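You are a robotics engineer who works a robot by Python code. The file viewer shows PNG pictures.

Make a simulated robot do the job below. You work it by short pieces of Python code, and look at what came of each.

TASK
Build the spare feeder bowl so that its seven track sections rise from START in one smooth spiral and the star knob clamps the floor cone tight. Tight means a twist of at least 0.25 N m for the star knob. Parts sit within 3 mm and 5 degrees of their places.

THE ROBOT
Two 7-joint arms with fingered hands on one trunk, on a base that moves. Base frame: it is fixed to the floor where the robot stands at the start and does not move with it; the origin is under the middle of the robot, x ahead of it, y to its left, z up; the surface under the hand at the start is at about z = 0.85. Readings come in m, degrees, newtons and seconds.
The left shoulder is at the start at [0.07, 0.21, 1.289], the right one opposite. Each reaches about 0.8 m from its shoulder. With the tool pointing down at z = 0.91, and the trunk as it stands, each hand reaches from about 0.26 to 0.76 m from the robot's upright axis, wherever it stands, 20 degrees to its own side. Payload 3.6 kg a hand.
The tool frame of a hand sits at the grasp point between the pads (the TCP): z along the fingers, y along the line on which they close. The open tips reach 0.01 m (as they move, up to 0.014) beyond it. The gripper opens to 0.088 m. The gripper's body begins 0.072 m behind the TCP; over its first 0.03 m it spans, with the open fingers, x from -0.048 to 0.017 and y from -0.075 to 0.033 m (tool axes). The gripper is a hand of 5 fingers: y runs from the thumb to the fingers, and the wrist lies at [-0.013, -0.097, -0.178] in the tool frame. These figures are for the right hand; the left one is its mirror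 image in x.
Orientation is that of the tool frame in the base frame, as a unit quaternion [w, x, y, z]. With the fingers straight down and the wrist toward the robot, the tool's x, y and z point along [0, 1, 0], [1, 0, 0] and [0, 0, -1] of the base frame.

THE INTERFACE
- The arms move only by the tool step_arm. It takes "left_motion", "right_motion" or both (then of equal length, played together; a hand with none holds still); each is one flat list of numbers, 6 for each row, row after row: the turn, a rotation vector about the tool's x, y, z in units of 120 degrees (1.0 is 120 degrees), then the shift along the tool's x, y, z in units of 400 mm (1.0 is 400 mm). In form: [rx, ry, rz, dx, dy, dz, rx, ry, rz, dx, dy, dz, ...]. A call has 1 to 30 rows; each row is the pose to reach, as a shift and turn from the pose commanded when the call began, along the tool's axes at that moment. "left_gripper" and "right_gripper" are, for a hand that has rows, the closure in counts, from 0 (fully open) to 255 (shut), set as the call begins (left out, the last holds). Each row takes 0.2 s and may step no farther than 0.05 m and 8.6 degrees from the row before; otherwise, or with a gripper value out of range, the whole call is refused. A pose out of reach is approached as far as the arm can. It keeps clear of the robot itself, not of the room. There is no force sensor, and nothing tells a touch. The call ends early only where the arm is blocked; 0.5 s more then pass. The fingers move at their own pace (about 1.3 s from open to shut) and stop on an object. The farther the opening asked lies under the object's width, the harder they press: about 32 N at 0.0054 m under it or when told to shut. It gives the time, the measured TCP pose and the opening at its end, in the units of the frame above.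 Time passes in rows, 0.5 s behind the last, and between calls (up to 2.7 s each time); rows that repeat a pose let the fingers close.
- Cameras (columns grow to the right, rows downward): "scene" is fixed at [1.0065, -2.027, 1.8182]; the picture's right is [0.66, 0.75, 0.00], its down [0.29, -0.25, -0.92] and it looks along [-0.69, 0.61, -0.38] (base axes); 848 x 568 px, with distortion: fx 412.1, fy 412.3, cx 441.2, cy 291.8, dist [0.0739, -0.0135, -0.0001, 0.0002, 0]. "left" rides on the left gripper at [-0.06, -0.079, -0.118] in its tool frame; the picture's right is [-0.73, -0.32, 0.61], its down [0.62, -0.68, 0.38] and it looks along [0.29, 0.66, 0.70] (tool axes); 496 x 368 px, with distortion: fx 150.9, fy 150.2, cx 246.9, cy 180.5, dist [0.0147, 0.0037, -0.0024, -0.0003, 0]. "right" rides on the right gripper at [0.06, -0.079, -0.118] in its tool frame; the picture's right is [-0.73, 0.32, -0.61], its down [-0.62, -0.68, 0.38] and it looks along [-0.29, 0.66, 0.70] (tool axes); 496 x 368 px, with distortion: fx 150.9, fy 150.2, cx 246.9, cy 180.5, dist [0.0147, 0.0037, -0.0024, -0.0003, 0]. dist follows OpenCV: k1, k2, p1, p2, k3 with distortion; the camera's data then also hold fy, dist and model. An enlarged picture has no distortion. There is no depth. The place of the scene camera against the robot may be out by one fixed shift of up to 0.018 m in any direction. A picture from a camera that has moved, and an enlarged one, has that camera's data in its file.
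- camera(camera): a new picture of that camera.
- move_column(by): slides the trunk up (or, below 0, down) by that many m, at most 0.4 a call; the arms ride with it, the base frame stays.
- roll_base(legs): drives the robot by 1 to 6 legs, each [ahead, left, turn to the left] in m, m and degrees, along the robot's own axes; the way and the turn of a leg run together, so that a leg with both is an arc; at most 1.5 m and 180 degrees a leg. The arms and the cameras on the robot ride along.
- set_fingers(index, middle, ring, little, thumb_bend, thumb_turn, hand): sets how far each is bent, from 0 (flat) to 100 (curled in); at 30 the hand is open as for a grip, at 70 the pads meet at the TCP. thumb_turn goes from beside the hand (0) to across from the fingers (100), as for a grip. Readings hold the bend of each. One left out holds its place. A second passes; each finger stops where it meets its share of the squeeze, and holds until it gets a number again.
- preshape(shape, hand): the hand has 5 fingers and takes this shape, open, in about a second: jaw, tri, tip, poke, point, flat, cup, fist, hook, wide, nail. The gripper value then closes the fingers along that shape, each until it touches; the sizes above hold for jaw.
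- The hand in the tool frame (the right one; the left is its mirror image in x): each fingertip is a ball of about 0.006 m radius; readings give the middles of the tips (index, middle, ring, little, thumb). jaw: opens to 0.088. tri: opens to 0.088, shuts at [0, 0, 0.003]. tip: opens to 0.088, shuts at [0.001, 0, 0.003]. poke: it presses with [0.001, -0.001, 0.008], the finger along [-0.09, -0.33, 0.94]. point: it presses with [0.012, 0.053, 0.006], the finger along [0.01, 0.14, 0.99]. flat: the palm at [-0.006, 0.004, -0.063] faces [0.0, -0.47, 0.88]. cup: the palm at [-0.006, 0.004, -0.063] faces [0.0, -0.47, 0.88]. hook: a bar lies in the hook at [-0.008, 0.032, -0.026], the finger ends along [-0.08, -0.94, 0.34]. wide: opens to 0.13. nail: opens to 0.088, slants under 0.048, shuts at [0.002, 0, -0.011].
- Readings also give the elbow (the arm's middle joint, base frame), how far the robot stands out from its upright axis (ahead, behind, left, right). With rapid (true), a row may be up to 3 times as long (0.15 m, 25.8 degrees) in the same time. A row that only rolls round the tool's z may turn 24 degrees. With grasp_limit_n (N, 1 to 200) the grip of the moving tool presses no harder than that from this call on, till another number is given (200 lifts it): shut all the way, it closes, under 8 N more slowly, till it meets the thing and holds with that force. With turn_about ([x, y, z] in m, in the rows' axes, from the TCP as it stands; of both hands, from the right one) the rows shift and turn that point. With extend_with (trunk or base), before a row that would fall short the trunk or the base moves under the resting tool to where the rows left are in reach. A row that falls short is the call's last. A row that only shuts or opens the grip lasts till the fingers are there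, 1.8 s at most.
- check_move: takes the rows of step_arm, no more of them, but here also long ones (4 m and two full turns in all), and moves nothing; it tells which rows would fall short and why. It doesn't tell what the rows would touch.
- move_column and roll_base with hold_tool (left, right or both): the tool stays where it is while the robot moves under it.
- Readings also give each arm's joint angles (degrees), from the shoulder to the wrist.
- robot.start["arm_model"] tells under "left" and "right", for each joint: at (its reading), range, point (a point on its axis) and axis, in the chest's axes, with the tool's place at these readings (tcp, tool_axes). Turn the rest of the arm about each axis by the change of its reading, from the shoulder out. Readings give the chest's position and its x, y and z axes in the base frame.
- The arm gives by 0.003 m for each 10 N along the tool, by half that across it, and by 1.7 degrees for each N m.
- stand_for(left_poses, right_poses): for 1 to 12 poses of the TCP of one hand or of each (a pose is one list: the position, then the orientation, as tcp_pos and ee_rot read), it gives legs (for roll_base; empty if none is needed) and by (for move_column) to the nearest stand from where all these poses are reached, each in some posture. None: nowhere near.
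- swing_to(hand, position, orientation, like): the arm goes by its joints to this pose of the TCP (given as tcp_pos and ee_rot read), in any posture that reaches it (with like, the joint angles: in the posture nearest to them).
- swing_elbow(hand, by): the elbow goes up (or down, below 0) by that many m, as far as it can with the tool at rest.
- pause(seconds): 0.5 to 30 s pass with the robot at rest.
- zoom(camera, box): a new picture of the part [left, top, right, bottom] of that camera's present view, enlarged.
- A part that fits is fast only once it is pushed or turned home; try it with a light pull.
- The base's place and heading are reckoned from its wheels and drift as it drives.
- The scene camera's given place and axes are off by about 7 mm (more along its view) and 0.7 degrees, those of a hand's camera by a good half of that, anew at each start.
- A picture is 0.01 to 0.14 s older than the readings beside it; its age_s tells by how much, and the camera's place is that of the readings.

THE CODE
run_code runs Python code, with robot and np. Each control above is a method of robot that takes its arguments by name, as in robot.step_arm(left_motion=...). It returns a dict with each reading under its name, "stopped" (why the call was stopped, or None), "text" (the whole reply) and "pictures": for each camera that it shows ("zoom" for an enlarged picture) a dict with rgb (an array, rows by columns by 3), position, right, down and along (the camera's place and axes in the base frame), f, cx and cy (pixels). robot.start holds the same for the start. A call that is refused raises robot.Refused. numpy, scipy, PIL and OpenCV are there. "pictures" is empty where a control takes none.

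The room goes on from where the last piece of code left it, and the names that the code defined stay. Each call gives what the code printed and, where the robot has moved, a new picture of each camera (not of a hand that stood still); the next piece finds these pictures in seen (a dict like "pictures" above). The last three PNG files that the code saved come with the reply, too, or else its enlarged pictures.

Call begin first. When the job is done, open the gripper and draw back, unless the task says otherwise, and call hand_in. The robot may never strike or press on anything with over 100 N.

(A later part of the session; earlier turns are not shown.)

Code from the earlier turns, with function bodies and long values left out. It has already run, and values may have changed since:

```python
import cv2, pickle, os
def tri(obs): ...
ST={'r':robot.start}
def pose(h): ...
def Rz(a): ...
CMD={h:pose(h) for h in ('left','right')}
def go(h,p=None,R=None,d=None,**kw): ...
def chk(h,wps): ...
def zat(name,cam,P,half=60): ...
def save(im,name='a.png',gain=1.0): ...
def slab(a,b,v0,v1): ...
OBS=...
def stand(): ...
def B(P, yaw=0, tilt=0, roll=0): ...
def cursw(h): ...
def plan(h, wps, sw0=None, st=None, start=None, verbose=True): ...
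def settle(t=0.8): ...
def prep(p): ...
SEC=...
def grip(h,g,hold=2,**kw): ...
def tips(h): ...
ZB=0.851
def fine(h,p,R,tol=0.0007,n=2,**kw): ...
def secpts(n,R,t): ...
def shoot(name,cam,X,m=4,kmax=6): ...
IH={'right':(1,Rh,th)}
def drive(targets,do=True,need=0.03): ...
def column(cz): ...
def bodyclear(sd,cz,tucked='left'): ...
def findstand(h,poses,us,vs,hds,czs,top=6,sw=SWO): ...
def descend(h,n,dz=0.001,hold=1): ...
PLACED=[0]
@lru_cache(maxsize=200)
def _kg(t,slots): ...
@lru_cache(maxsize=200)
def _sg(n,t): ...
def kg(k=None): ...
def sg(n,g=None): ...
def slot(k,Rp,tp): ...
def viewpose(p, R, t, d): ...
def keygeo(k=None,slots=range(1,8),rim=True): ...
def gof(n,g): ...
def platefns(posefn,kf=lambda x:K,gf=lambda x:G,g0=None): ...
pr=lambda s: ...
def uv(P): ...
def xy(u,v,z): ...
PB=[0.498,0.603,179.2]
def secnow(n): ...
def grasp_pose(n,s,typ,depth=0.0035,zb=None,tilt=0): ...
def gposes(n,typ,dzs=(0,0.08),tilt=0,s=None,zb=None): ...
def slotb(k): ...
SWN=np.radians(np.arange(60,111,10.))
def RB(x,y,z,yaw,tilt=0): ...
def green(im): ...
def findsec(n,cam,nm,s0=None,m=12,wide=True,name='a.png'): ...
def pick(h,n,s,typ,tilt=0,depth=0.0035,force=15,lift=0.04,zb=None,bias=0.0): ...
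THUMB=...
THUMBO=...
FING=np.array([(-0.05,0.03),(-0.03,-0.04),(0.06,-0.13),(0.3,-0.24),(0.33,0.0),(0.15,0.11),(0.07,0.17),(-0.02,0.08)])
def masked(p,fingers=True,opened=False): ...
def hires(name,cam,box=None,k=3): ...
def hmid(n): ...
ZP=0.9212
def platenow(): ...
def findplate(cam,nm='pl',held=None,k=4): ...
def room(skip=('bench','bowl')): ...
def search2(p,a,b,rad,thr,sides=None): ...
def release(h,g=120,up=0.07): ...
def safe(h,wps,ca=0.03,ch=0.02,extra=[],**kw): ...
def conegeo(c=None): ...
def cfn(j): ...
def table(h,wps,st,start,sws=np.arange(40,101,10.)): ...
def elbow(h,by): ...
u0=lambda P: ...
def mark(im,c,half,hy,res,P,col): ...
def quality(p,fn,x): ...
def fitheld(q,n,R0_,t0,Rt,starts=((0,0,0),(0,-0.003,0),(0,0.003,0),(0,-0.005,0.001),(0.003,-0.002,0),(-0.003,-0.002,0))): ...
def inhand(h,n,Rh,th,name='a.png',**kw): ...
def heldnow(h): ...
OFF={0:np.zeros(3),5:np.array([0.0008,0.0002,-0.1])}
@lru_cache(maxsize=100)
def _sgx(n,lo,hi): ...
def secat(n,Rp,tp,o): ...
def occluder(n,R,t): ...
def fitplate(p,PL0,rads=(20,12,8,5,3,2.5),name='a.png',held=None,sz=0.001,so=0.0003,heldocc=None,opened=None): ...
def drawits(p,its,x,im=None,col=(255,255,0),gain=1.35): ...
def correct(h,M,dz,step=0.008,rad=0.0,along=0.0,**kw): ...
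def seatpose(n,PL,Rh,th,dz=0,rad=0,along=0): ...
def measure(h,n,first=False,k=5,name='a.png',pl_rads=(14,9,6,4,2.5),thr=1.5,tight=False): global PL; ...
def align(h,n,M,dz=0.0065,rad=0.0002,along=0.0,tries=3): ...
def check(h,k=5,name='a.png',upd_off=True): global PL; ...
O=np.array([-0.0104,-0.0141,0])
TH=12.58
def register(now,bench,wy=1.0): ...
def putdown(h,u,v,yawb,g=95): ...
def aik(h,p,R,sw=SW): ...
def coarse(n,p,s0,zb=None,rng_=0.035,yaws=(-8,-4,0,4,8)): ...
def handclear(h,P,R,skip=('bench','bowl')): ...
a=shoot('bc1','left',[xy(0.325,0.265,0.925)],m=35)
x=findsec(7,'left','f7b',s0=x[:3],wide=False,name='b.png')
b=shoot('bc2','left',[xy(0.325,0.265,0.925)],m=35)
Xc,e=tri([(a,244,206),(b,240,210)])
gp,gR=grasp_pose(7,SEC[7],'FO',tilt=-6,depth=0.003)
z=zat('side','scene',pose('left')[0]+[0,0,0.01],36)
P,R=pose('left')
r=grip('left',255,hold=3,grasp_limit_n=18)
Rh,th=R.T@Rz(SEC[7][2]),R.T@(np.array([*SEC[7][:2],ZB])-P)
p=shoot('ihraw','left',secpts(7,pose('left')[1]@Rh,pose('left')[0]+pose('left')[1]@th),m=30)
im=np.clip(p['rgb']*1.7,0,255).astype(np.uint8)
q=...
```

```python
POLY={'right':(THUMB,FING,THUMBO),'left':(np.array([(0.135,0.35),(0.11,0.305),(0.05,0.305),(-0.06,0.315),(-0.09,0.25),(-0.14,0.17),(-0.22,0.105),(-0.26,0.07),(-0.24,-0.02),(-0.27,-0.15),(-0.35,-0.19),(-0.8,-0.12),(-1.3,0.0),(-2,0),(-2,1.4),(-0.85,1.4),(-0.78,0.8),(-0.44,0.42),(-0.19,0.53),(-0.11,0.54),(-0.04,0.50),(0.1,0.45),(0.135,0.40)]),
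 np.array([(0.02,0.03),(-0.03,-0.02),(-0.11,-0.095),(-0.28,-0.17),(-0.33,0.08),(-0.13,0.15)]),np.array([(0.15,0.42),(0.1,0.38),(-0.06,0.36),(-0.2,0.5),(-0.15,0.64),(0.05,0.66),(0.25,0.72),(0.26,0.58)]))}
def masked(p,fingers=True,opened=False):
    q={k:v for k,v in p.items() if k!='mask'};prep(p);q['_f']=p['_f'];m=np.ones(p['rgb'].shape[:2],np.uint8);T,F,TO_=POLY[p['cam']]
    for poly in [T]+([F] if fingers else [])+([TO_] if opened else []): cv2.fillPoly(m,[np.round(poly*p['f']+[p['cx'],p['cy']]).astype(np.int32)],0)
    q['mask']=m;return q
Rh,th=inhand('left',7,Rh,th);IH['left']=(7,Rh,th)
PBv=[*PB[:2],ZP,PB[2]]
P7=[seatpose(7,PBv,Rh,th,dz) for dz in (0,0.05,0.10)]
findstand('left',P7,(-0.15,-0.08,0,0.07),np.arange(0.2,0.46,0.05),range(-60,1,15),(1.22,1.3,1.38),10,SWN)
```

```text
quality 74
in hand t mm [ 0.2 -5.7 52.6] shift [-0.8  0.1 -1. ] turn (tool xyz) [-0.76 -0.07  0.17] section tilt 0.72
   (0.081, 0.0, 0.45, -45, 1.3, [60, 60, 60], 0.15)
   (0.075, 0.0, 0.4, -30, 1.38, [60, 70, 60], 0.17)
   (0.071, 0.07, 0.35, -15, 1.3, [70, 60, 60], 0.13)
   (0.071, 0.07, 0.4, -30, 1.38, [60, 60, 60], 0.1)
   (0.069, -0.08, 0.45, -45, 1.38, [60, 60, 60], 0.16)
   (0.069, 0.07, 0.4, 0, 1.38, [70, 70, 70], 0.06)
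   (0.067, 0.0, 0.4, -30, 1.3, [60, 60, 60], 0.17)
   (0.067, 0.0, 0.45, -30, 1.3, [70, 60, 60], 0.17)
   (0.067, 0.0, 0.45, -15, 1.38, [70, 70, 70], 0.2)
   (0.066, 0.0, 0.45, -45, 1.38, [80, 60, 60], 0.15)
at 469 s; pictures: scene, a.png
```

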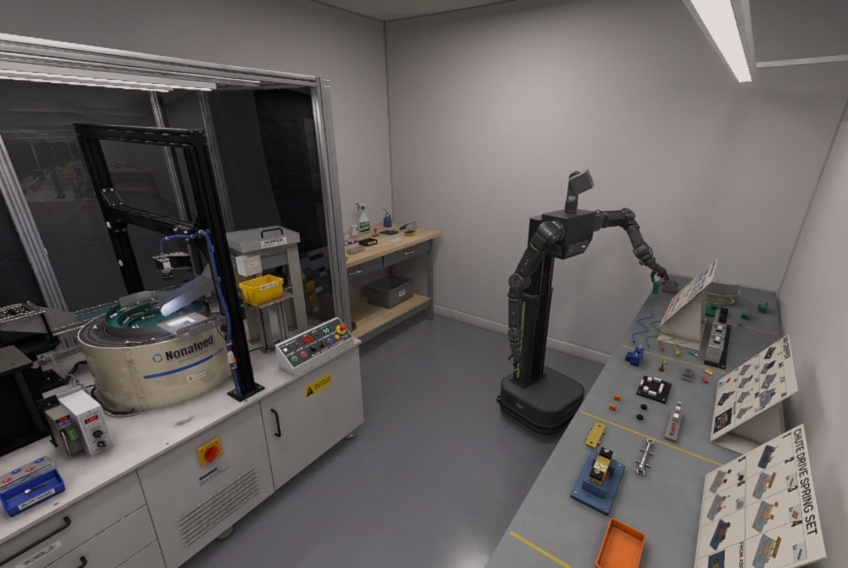

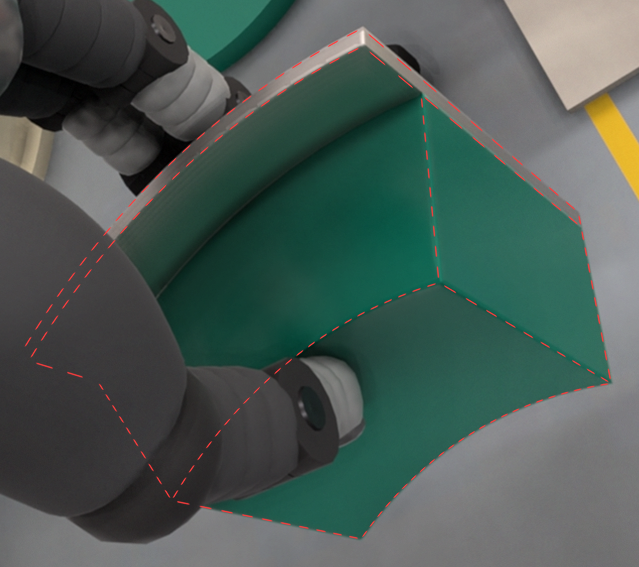

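```python
PLn=platenow();W7=[seatpose(7,PLn,Rh,th,dz) for dz in (0.11,0.0)]
for st in [((0.0,0.39,-30),1.34),((0.0,0.42,-42),1.32),((-0.03,0.36,-35),1.30)]:
    print(st,round(bodyclear(*st,'right'),3));table('left',W7,st,B([0.47,0.55,1.10],-60,-6),np.arange(50,101,10.))
```

```text
((0.0, 0.39, -30), 1.34) 0.172
[0.46 0.55 1.1 ] 50:6(j5)/95 60:15(j4)/75 70:15(j4)/62 80:15(j4)/56 90:15(j4)/57 100:15(j4)/65 q2 114 (0.228, 'board')
[0.46 0.55 1.09] 50:4(j5)/99 60:19(j4)/79 70:19(j4)/66 80:19(j4)/60 90:19(j4)/60 100:17(j6)/68 q2 111 (0.225, 'board')
[0.45 0.54 1.09] 50:5(j5)/106 60:19(j5)/86 70:22(j4)/72 80:22(j4)/65 90:18(j6)/65 100:10(j6)/72 q2 108 (0.223, 'board')
[0.44 0.54 1.09] 50:7(j5)/114 60:19(j5)/94 70:25(j4)/80 80:19(j6)/72 90:11(j6)/72 100:3(j6)/78 q2 104 (0.221, 'board')
[0.44 0.54 1.09] 50:10(j5)/125 60:20(j5)/104 70:18(j6)/89 80:12(j6)/81 90:4(j6)/80 100:-2(j6)/86 q2 99 (0.22, 'board')
[0.43 0.54 1.08] 50:13(j5)/137 60:17(j6)/116 70:12(j6)/100 80:5(j6)/92 90:-1(j6)/90 100:-9(j6)/95 q2 95 (0.217, 'board')
[0.43 0.54 1.03] 50:17(j5)/139 60:21(j6)/119 70:15(j6)/105 80:8(j6)/98 90:1(j6)/97 100:-6(j6)/103 q2 84 (0.217, 'board')
[0.43 0.54 0.97] 50:7(j1)/137 60:1(j3)/126 70:18(j6)/113 80:11(j6)/107 90:3(j6)/107 100:-4(j6)/114 q2 79 (0.22, 'board')
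((0.0, 0.42, -42), 1.32) 0.153
[0.46 0.55 1.1 ] 50:7(j5)/99 60:10(j4)/79 70:10(j4)/65 80:10(j4)/59 90:10(j4)/60 100:9(j2)/67 q2 132 (0.228, 'board')
[0.46 0.55 1.09] 50:5(j5)/102 60:13(j4)/81 70:13(j4)/68 80:13(j4)/61 90:13(j4)/61 100:13(j2)/68 q2 129 (0.225, 'board')
[0.45 0.54 1.09] 50:6(j5)/106 60:16(j4)/86 70:16(j4)/72 80:16(j4)/64 90:16(j4)/64 100:9(j6)/71 q2 125 (0.223, 'board')
[0.44 0.54 1.09] 50:7(j5)/113 60:19(j5)/92 70:19(j4)/78 80:18(j6)/70 90:10(j6)/69 100:2(j6)/76 q2 121 (0.221, 'board')
[0.44 0.54 1.09] 50:10(j5)/122 60:20(j5)/101 70:18(j6)/85 80:11(j6)/77 90:4(j6)/76 100:-3(j6)/82 q2 117 (0.22, 'board')
[0.43 0.54 1.08] 50:13(j5)/133 60:17(j6)/111 70:12(j6)/95 80:5(j6)/86 90:-2(j6)/84 100:-9(j6)/90 q2 112 (0.217, 'board')
[0.43 0.54 1.03] 50:19(j5)/133 60:22(j6)/112 70:15(j6)/98 80:8(j6)/90 90:0(j6)/90 100:-7(j6)/97 q2 111 (0.217, 'board')
[0.43 0.54 0.97] 50:23(j5)/136 60:25(j6)/117 70:17(j3)/104 80:5(j3)/98 90:3(j6)/99 100:-4(j6)/106 q2 111 (0.22, 'board')
((-0.03, 0.36, -35), 1.3) 0.194
[0.46 0.55 1.1 ] 50:0(j5)/140 60:16(j5)/120 70:22(j4)/106 80:22(j4)/99 90:22(j4)/98 100:17(j6)/103 q2 123 (0.228, 'board')
[0.46 0.55 1.09] 50:0(j5)/142 60:13(j5)/123 70:25(j5)/109 80:25(j6)/102 90:18(j6)/101 100:10(j6)/106 q2 119 (0.225, 'board')
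[0.45 0.54 1.09] 50:1(j5)/147 60:13(j5)/127 70:23(j5)/114 80:17(j6)/106 90:10(j6)/105 100:3(j6)/110 q2 116 (0.223, 'board')
[0.44 0.54 1.09] 50:4(j5)/153 60:14(j5)/134 70:15(j6)/120 80:9(j6)/112 90:3(j6)/110 100:-3(j6)/115 q2 112 (0.221, 'board')
[0.44 0.54 1.09] 50:7(j5)/161 60:13(j6)/141 70:8(j6)/127 80:2(j6)/119 90:-3(j6)/117 100:-10(j6)/122 q2 108 (0.22, 'board')
[0.43 0.54 1.08] 50:10(j5)/171 60:7(j6)/150 70:2(j6)/136 80:-3(j6)/127 90:-10(j6)/125 100:-16(j6)/130 q2 104 (0.217, 'board')
[0.43 0.54 1.03] 50:15(j5)/169 60:11(j6)/150 70:6(j6)/137 80:0(j6)/130 90:-7(j6)/130 100:-14(j6)/136 q2 103 (0.217, 'board')
[0.43 0.54 0.97] 50:18(j5)/137 60:15(j6)/137 70:9(j6)/137 80:2(j6)/137 90:-4(j6)/137 100:-11(j6)/137 q2 77 (0.22, 'board')
at 469 s; pictures: none, as the robot has not moved
```

```python
safe('left',[(CMD['left'][0]+xy(-0.03,0.03,0.06)-O,CMD['left'][1]),RB(0.34,0.36,1.07,-30,-6)],ca=0.05,step=0.025);column(1.34)
c=stand()[0];drive([(c[0],c[1],-35),(-0.2,0.39,-35),(-0.03,0.39,-35)]);print(room(),uv(pose('left')[0]),cursw('left'))
```

```text
rows 10 unreach [] sw 72..72 end 72 min margin 7 arm clear 0.255 self 0.211 hand (0.092, 10, 'board')
left at [0.0851 0.3142 1.0688] err mm [-1.3 -1.2 -1.2] deg [-0.08 -0.32 -0.22] w 0.0237
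   sw (np.float64(75.0), np.float64(10.604718667012946)) [('sup2', 0.137, [0.17, 0.29, 1.05]), ('board', 0.147, [0.17, 0.29, 1.05])]
chest z 1.3389999999999997
legs [[0.0, 0.0, -19.223], [-0.151, 0.319, 0.0], [0.139, 0.098, 0.0]] least room (0.074, 'bowl', [0.4, 0.49, 1.09], [-0.09, 0.39, -35.0])
stand [ -0.036   0.39  -34.577] 1.34
[('left', 0.075, [0.23, 0.82, 1.36]), ('board', 0.168, [0.45, 0.49, 1.09])] [0.448  0.4919 1.1066] (np.float64(78.0), np.float64(10.718498284690043))
at 480 s; pictures: scene, right, left
```

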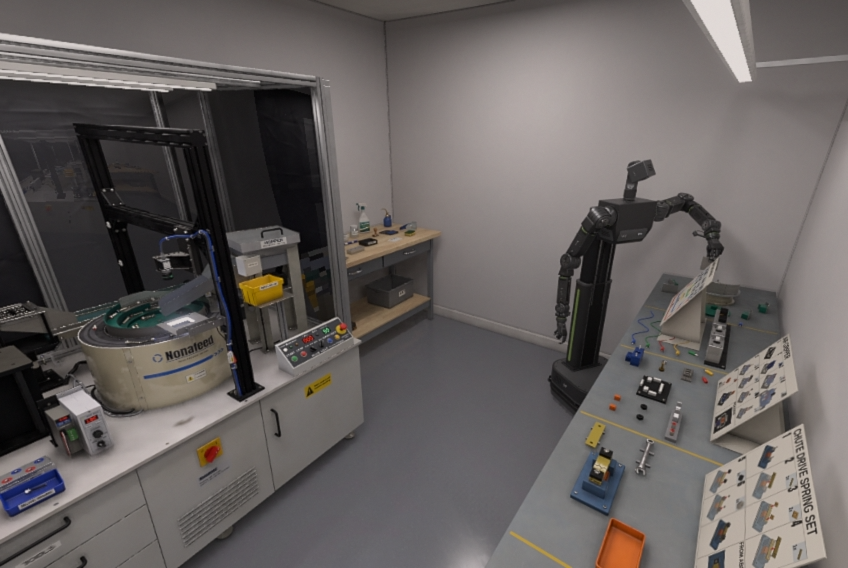

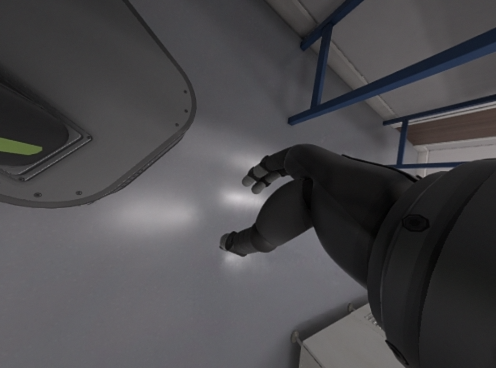

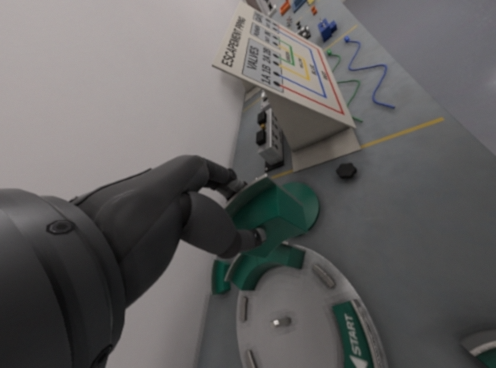

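```python
OBS['bowl']=([0.498,0.603,0.925],[0.1,0.1,0.075],None)
x=findplate('left',held=heldnow('left'));PL=x[:4]
c=stand()[0];drive([(0.015,0.40,c[2])]);PL=platenow()
W7=[seatpose(7,PL,Rh,th,dz,along=-0.004) for dz in (0.11,0.0)];plan('left',W7);print(chk('left',W7)[:400])
```

```text
edges [(35, 97), (99, 148), (86, 101), (83, 89)] rms 0.32
plate [  0.3553   0.6832   0.9219 191.6636] tilt [ 0.01 -0.05] sd [0.1  0.09 0.24 0.05 0.07 0.08] {5: [0.7, 0.0, -0.2], 6: [0.1, 0.1, 0.2]}
map: O [-0.0008 -0.0131  0.    ] TH 12.46 stand [ -0.046   0.395 -34.364]
legs [[0.047, 0.039, 0.0]] least room (0.033, 'bowl', [0.48, 0.5, 1.09], [-0.0, 0.4, -34.36])
stand [  0.015   0.4   -34.764] 1.341
rows 13 unreach [] sw 59..78 end 59 min margin 13 arm clear 0.068 self 0.256 hand (0.191, 7, 'board')
every row is in reach
left fingertips at the last pose, as now bent (base frame): [[0.283, 0.593, 0.972], [0.294, 0.587, 0.973], [0.321, 0.602, 1.029], [0.329, 0.597, 1.033], [0.307, 0.625, 0.97]]
at 483 s; pictures: scene, right, left, a.png
```

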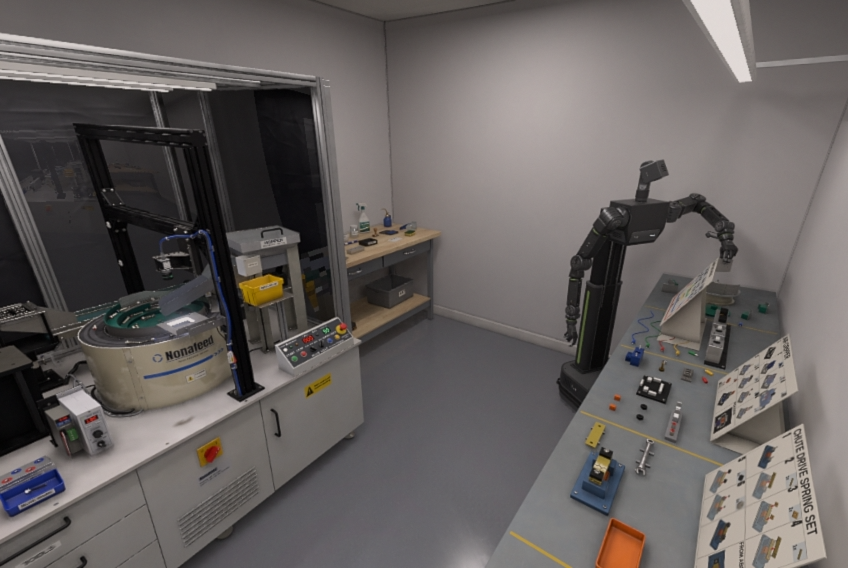

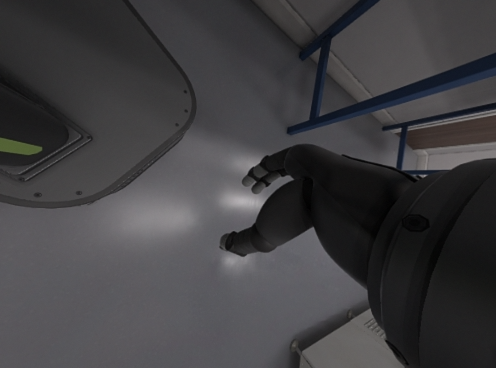

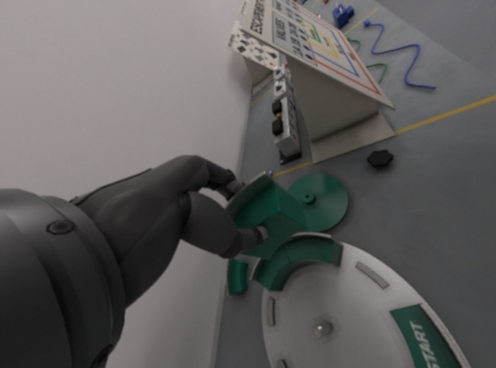

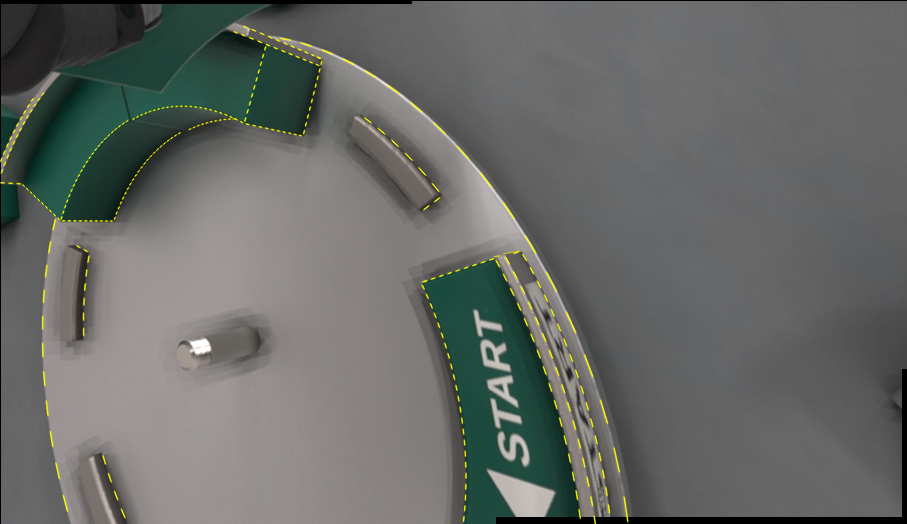

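```python
safe('left',W7[:1],ca=0.05,astep=5);print(ST['r']['left_joint angles'])
M=measure('left',7,first=True,pl_rads=(24,16,9,6,4,2.5))
```

```text
rows 9 unreach [] sw 59..78 end 59 min margin 13 arm clear 0.068 self 0.256 hand (0.191, 7, 'board')
left at [0.2991 0.6064 1.0839] err mm [-0.2  0.7 -0.2] deg [-0.12  0.27  0.26] w 0.0227
   sw (np.float64(78.0), np.float64(8.051410465836142)) [('left', 0.083, [0.32, 0.81, 1.34]), ('board', 0.206, [0.42, 0.52, 1.12])]
[81.0, 104.1, -100.0, 121.2, 126.3, -72.8, -96.5]
  quality 73
piece moved in hand mm [0.9 0.1 0.4] deg [-0.05  0.82 -0.53] sd [0.05 0.08 0.17 0.1  0.1  0.09]
  edges [(24, 86), (145, 172), (64, 146), (129, 129)] rms 0.47
plate [  0.3561   0.6831   0.92   191.7617] tilt [-0.14 -0.06] sd [0.04 0.09 0.14 0.06 0.08 0.08] {5: [1.1, 0.2, -0.2], 6: [0.4, 0.2, 0.2]}
>>> OFF its place: radial 1.12 along -5.51 up 110.14 mm turn [ 0.36 -0.13  0.65]
at 487 s; pictures: scene, left, a.png
```

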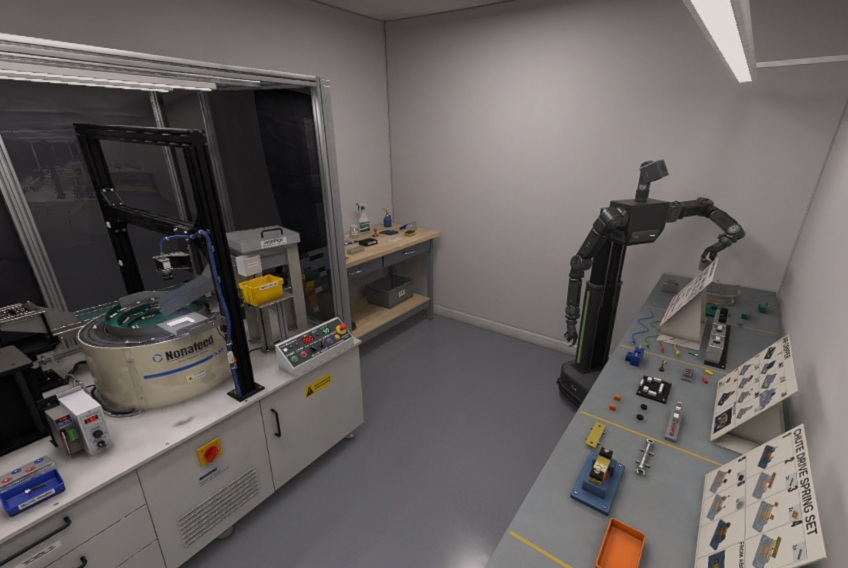

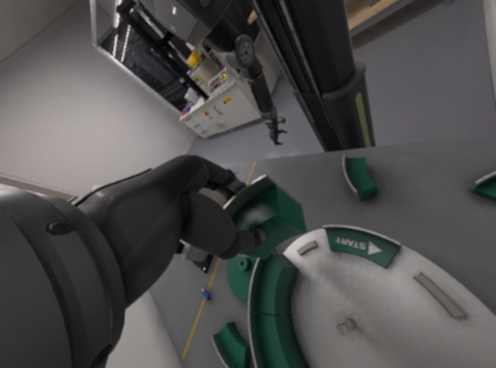

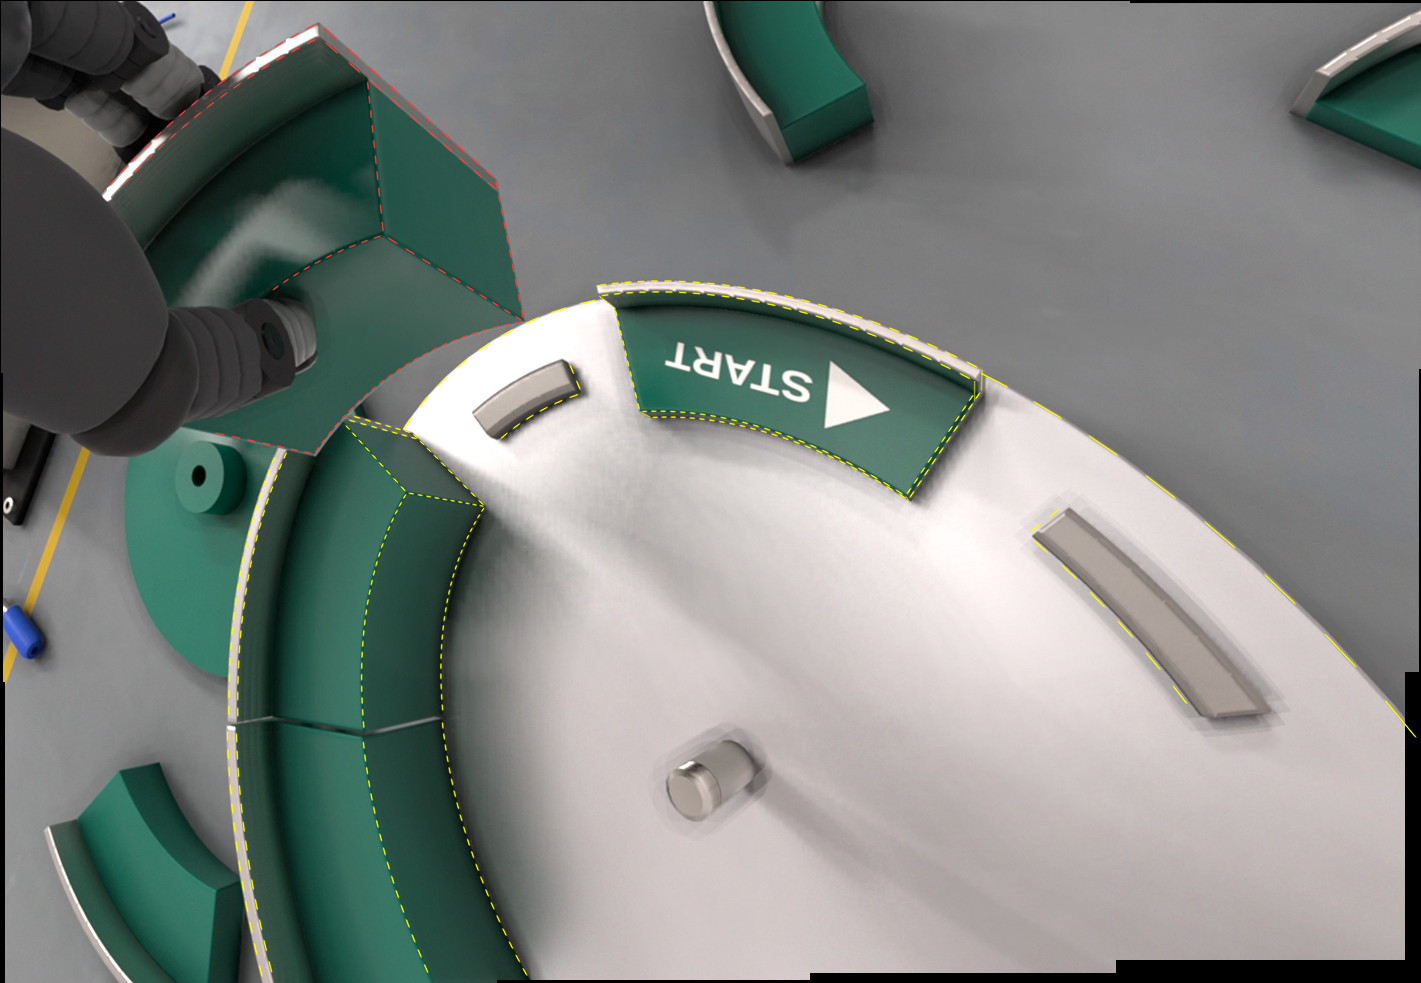

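```python
correct('left',M,0.078,rad=0.004,along=-0.002);M=measure('left',7)
correct('left',M,0.035,rad=0.004,along=-0.0015,step=0.006);M=measure('left',7);print(room())
```

```text
edges [(120, 168)] rms 0.34
piece moved in hand mm [0.1 0.1 0.2] deg [ 0.04  0.09 -0.09] sd [0.05 0.08 0.17 0.1  0.1  0.09]
  edges [(19, 82), (139, 172), (50, 146), (120, 120)] rms 0.44
plate [  0.3563   0.6835   0.9197 191.7706] tilt [-0.04 -0.09] sd [0.04 0.09 0.11 0.05 0.08 0.08] {5: [1.1, 0.2, -0.1], 6: [0.4, 0.2, 0.2]}
>>> OFF its place: radial 3.91 along -2.24 up 77.96 mm turn [ 0.63  0.14 -0.24]
  edges [(119, 168)] rms 0.32
piece moved in hand mm [0.2 0.  0.2] deg [0.14 0.11 0.09] sd [0.05 0.08 0.16 0.1  0.1  0.09]
  edges [(21, 77), (134, 172), (35, 145), (101, 111)] rms 0.43
plate [  0.3548   0.6822   0.9223 191.6864] tilt [0.04 0.11] sd [0.03 0.07 0.1  0.04 0.08 0.07] {5: [0.9, 0.1, -0.0], 6: [0.5, 0.0, 0.3]}
>>> OFF its place: radial 5.28 along -0.87 up 33.46 mm turn [0.3  0.29 0.22]
[('left', 0.102, [0.36, 0.79, 1.33]), ('board', 0.2, [0.42, 0.51, 1.04])]
at 492 s; pictures: scene, left, a.png
```

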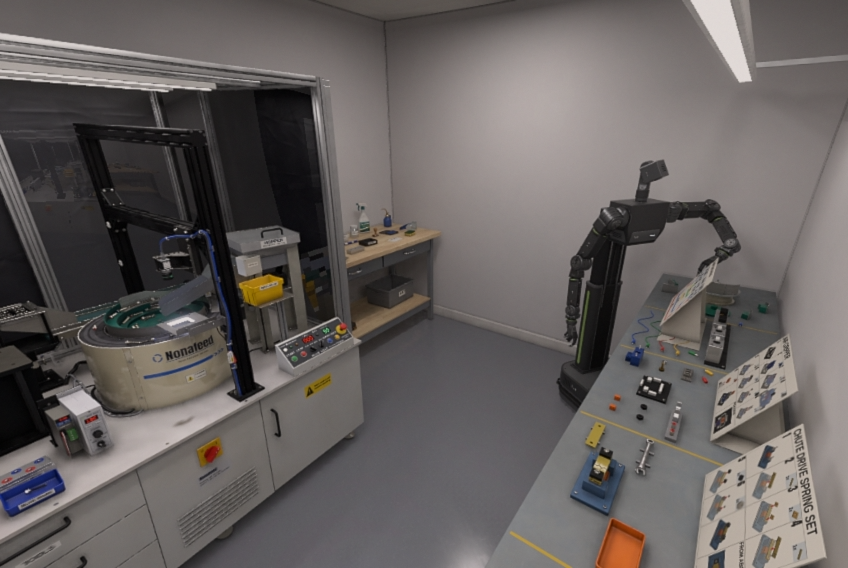

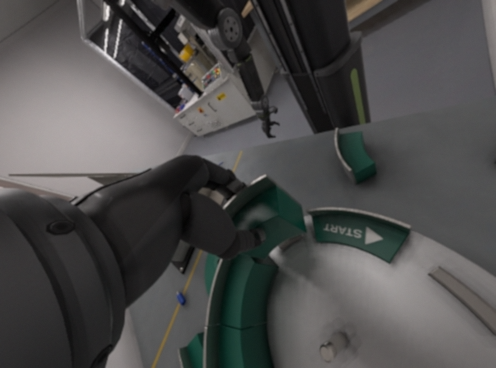

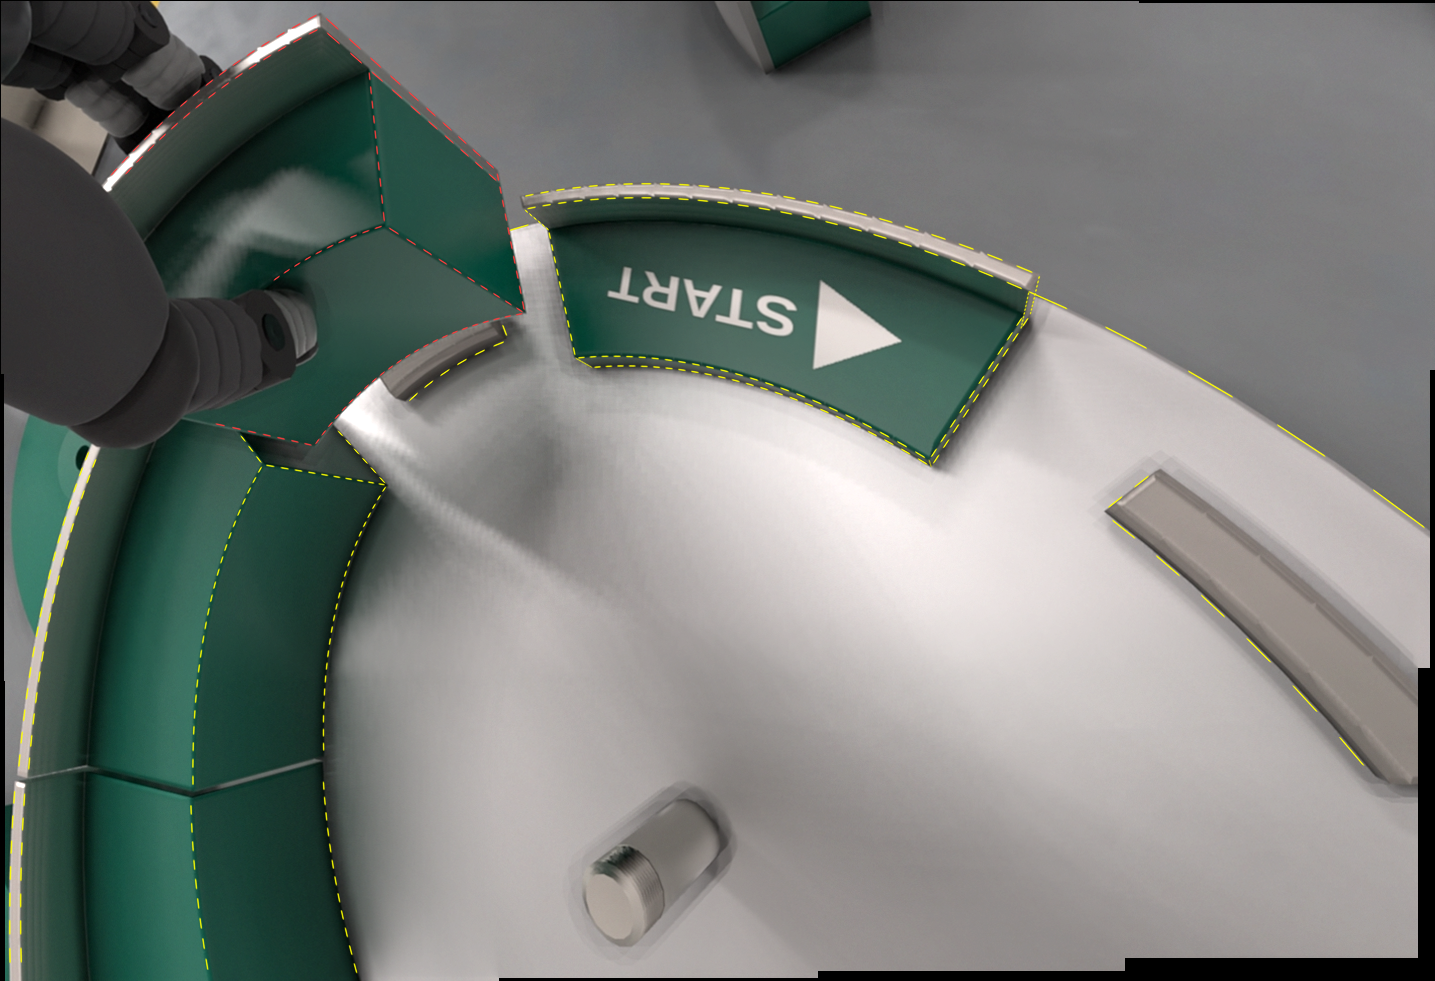

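```python
correct('left',M,0.010,rad=0.004,along=-0.0002,step=0.004);M=measure('left',7,tight=True)
M=align('left',7,M,rad=0.0004,along=0.0)
```

```text
edges [(115, 162)] rms 0.32
piece moved in hand mm [ 0.1 -0.  -0.3] deg [-0.26  0.11  0.05] sd [0.05 0.07 0.14 0.09 0.09 0.08]
  edges [(5, 69), (140, 172), (19, 146), (64, 111)] rms 0.44
plate [  0.3546   0.6828   0.9203 191.7609] tilt [-0.05 -0.22] sd [0.04 0.09 0.12 0.05 0.09 0.08] {5: [0.9, 0.2, -0.1], 6: [0.3, 0.1, 0.1]}
>>> OFF its place: radial 3.44 along -0.03 up 11.73 mm turn [-0.56 -0.74  0.06]
  edges [(100, 156)] rms 0.36
piece moved in hand mm [0.1 0.  0.3] deg [0.21 0.03 0.01] sd [0.07 0.08 0.13 0.08 0.1  0.09]
  edges [(7, 69), (140, 172), (22, 146), (56, 109)] rms 0.50
plate [  0.3548   0.683    0.9212 191.8232] tilt [-0.07 -0.26] sd [0.04 0.09 0.11 0.05 0.09 0.07] {5: [1.0, 0.2, -0.1], 6: [0.3, -0.1, 0.0]}
>>> OFF its place: radial -0.46 along -0.00 up 6.63 mm turn [ 0.09  0.44 -0.35]
  edges [(98, 154)] rms 0.40
piece moved in hand mm [ 0.3 -0.4  0. ] deg [0.53 0.22 0.71] sd [0.07 0.09 0.13 0.08 0.11 0.09]
  edges [(3, 69), (132, 172), (21, 146), (56, 109)] rms 0.45
plate [  0.3551   0.6825   0.9198 191.6749] tilt [-0.07 -0.23] sd [0.03 0.08 0.11 0.05 0.09 0.07] {5: [1.0, 0.2, -0.2], 6: [0.1, 0.1, -0.0]}
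>>> OFF its place: radial -0.08 along -0.16 up 6.24 mm turn [ 0.27  0.44 -0.42]
  edges [(105, 156)] rms 0.43
piece moved in hand mm [-0.5 -0.2  0.1] deg [ 0.13 -0.43 -1.02] sd [0.06 0.08 0.13 0.08 0.09 0.09]
  edges [(3, 69), (138, 172), (21, 146), (56, 108)] rms 0.46
plate [  0.3549   0.6834   0.9203 191.7807] tilt [-0.07 -0.25] sd [0.03 0.08 0.11 0.05 0.09 0.07] {5: [1.0, 0.2, -0.2], 6: [0.1, 0.0, 0.0]}
>>> OFF its place: radial -0.08 along 0.12 up 6.49 mm turn [-0.43  0.13  0.52]
at 498 s; pictures: scene, left, a.png
```

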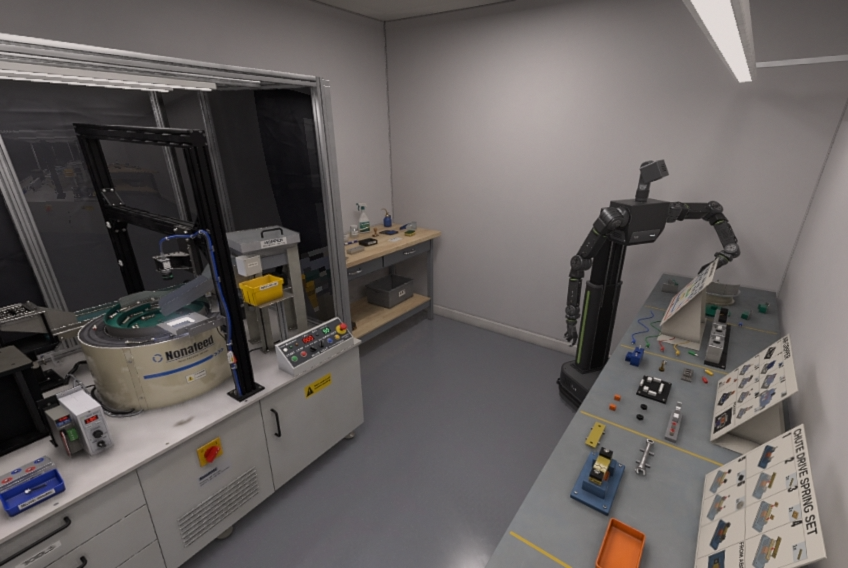

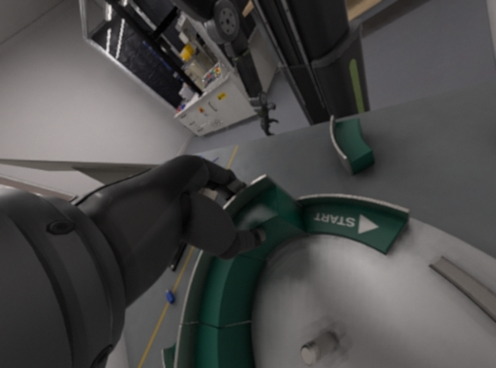

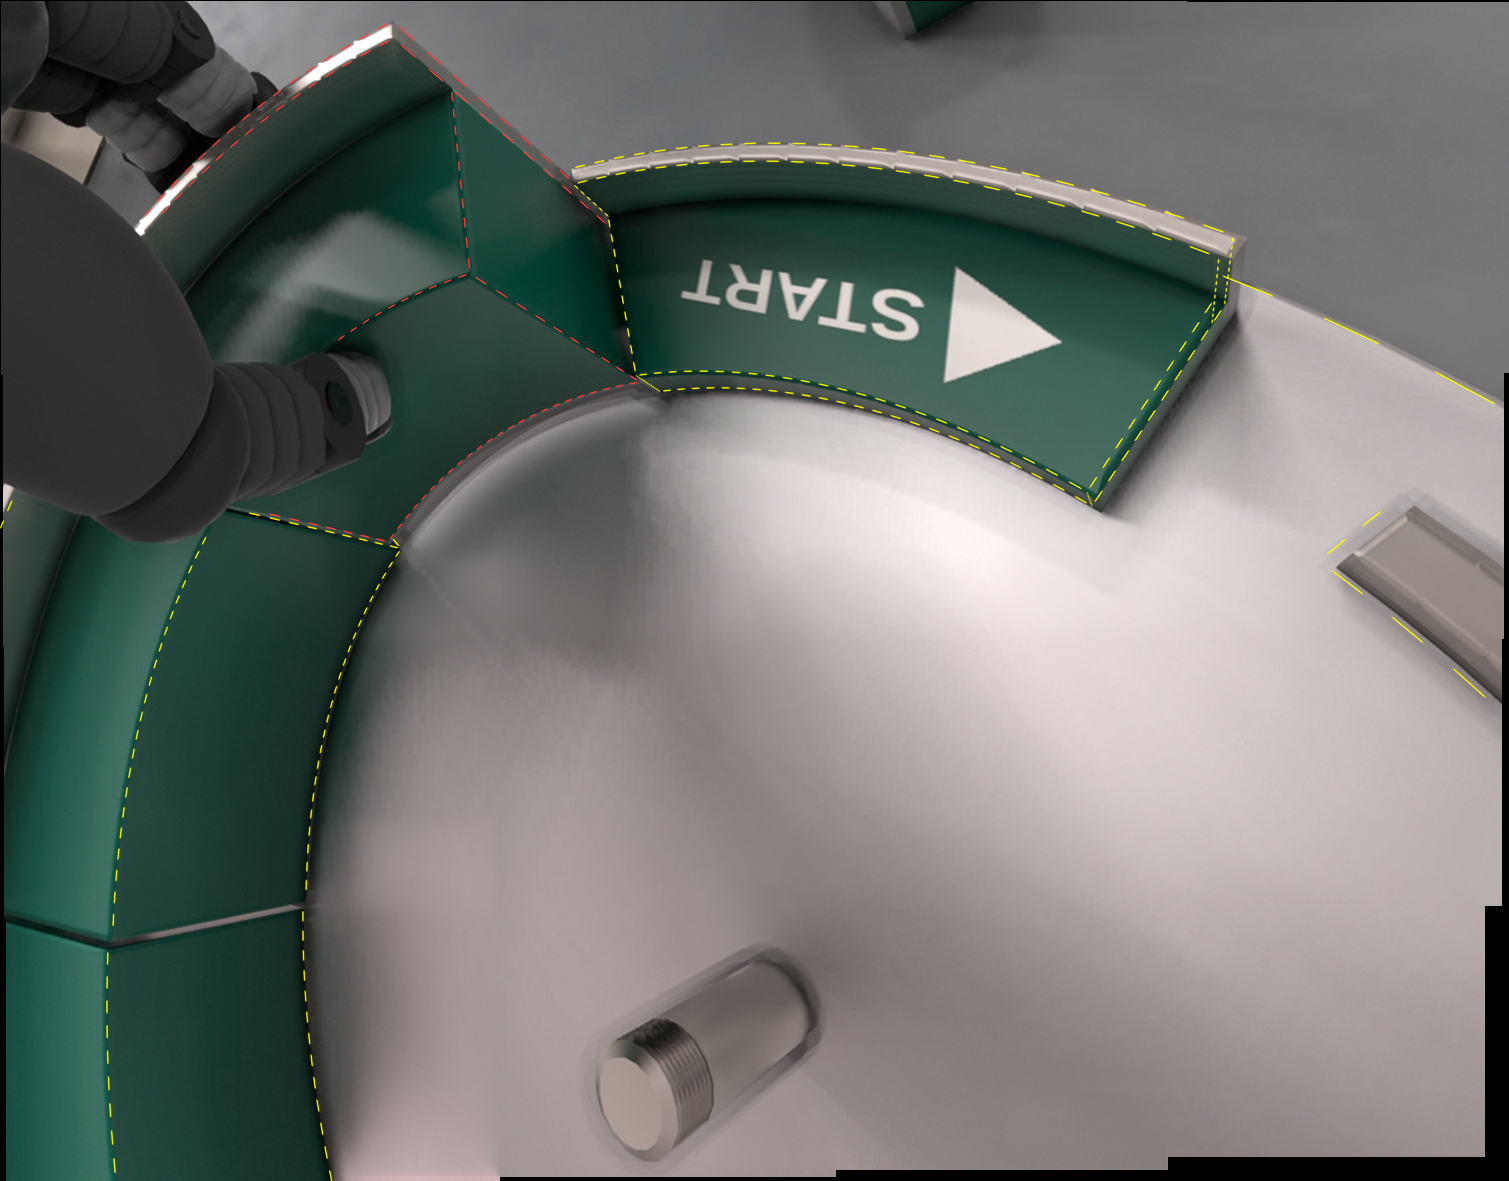

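```python
z0=pose('left')[0][2];go('left',d=[0,0,-0.009],step=0.0015,hold=2);M=measure('left',7,k=5,tight=True);print('hand sank',z0-pose('left')[0][2])
```

```text
left at [0.3031 0.6031 0.9752] err mm [-1.6  0.4  3.8] deg [-0.22 -0.09 -0.31] w 0.0236
  edges [(104, 151)] rms 0.38
piece moved in hand mm [ 0.5  0.1 -0.4] deg [0.16 0.29 0.15] sd [0.08 0.1  0.15 0.1  0.11 0.11]
  edges [(3, 69), (137, 172), (20, 146), (53, 118)] rms 0.42
plate [  0.355    0.683    0.9209 191.7877] tilt [-0.07 -0.23] sd [0.04 0.09 0.11 0.05 0.09 0.08] {5: [1.1, 0.2, -0.2], 6: [0.2, 0.1, -0.0]}
>>> OFF its place: radial 0.06 along -0.26 up 0.67 mm turn [0.   0.38 0.33]
hand sank 0.0050000000000000044
at 501 s; pictures: scene, left, a.png
```

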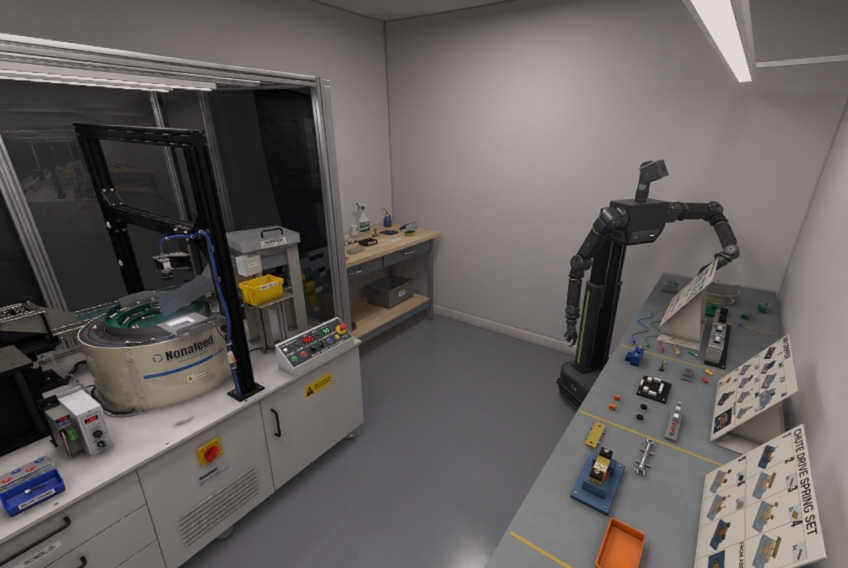

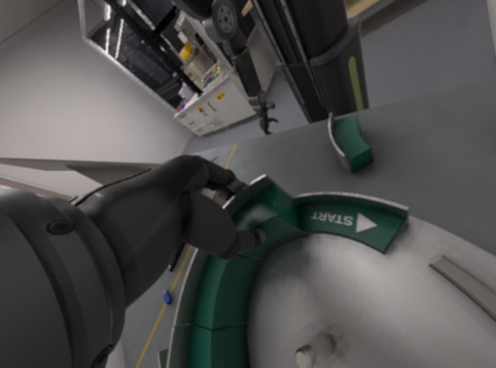

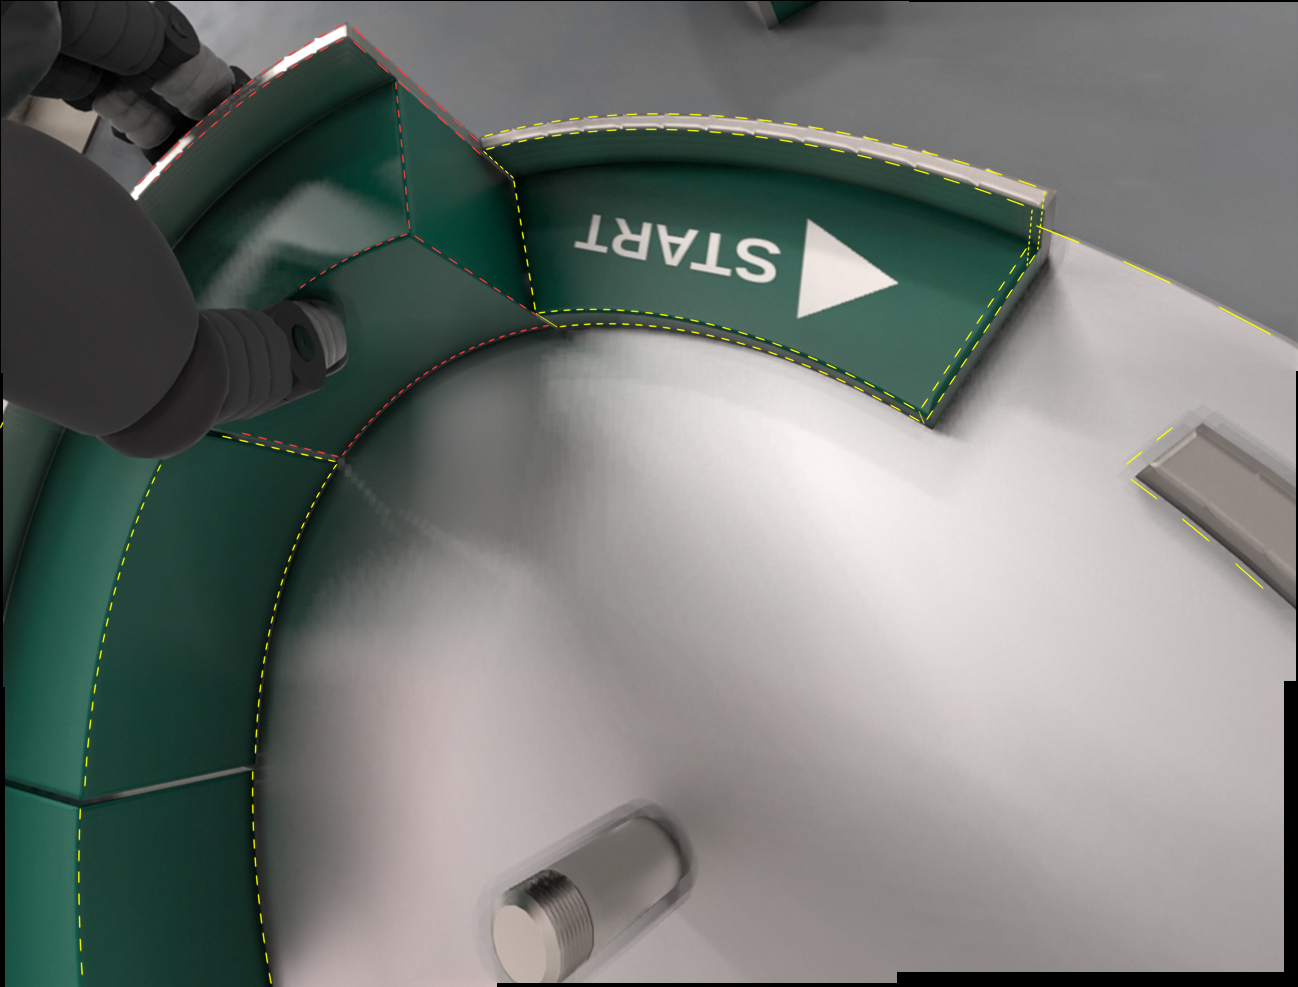

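```python
go('left',d=M['Rk']@[0.0005,0,0.002],quiet=True,hold=1); release('left'); PLACED.append(7); OFF[7]=np.zeros(3); IH['left']=None
print(pose('left'))
check('left')
```

```text
left at [0.3039 0.6022 1.0428] err mm [-0.5 -0.  -0.6] deg [-0.19  0.02 -0.2 ] w 0.0468
(array([0.3039, 0.6022, 1.0428]), array([[ 0.8365, -0.5436, -0.0684],
       [-0.5477, -0.8333, -0.0755],
       [-0.0159,  0.1006, -0.9948]]))
  edges [(11, 69), (113, 146), (50, 146), (55, 96), (102, 130)] rms 0.36
plate [  0.3557   0.6839   0.9201 191.885 ] tilt [ 0.03 -0.03] sd [0.05 0.11 0.14 0.07 0.09 0.09] {5: [1.0, 0.0, -0.2], 6: [0.5, -0.2, 0.1], 7: [0.8, -0.7, -0.2]}
section 5 radial 1.02 along 0.02 yaw -0.17 sd [0.17 0.56 0.34] | free fit: up -1.03 (sd 0.60) tilt [0.07 0.47]
section 6 radial 0.49 along -0.20 yaw 0.06 sd [0.15 0.55 0.35] | free fit: up -0.97 (sd 0.49) tilt [-0.25  0.43]
section 7 radial 0.82 along -0.73 yaw -0.16 sd [0.09 0.13 0.14] | free fit: up -1.89 (sd 0.41) tilt [-0.02  0.62]
at 506 s; pictures: scene, left, a.png
```

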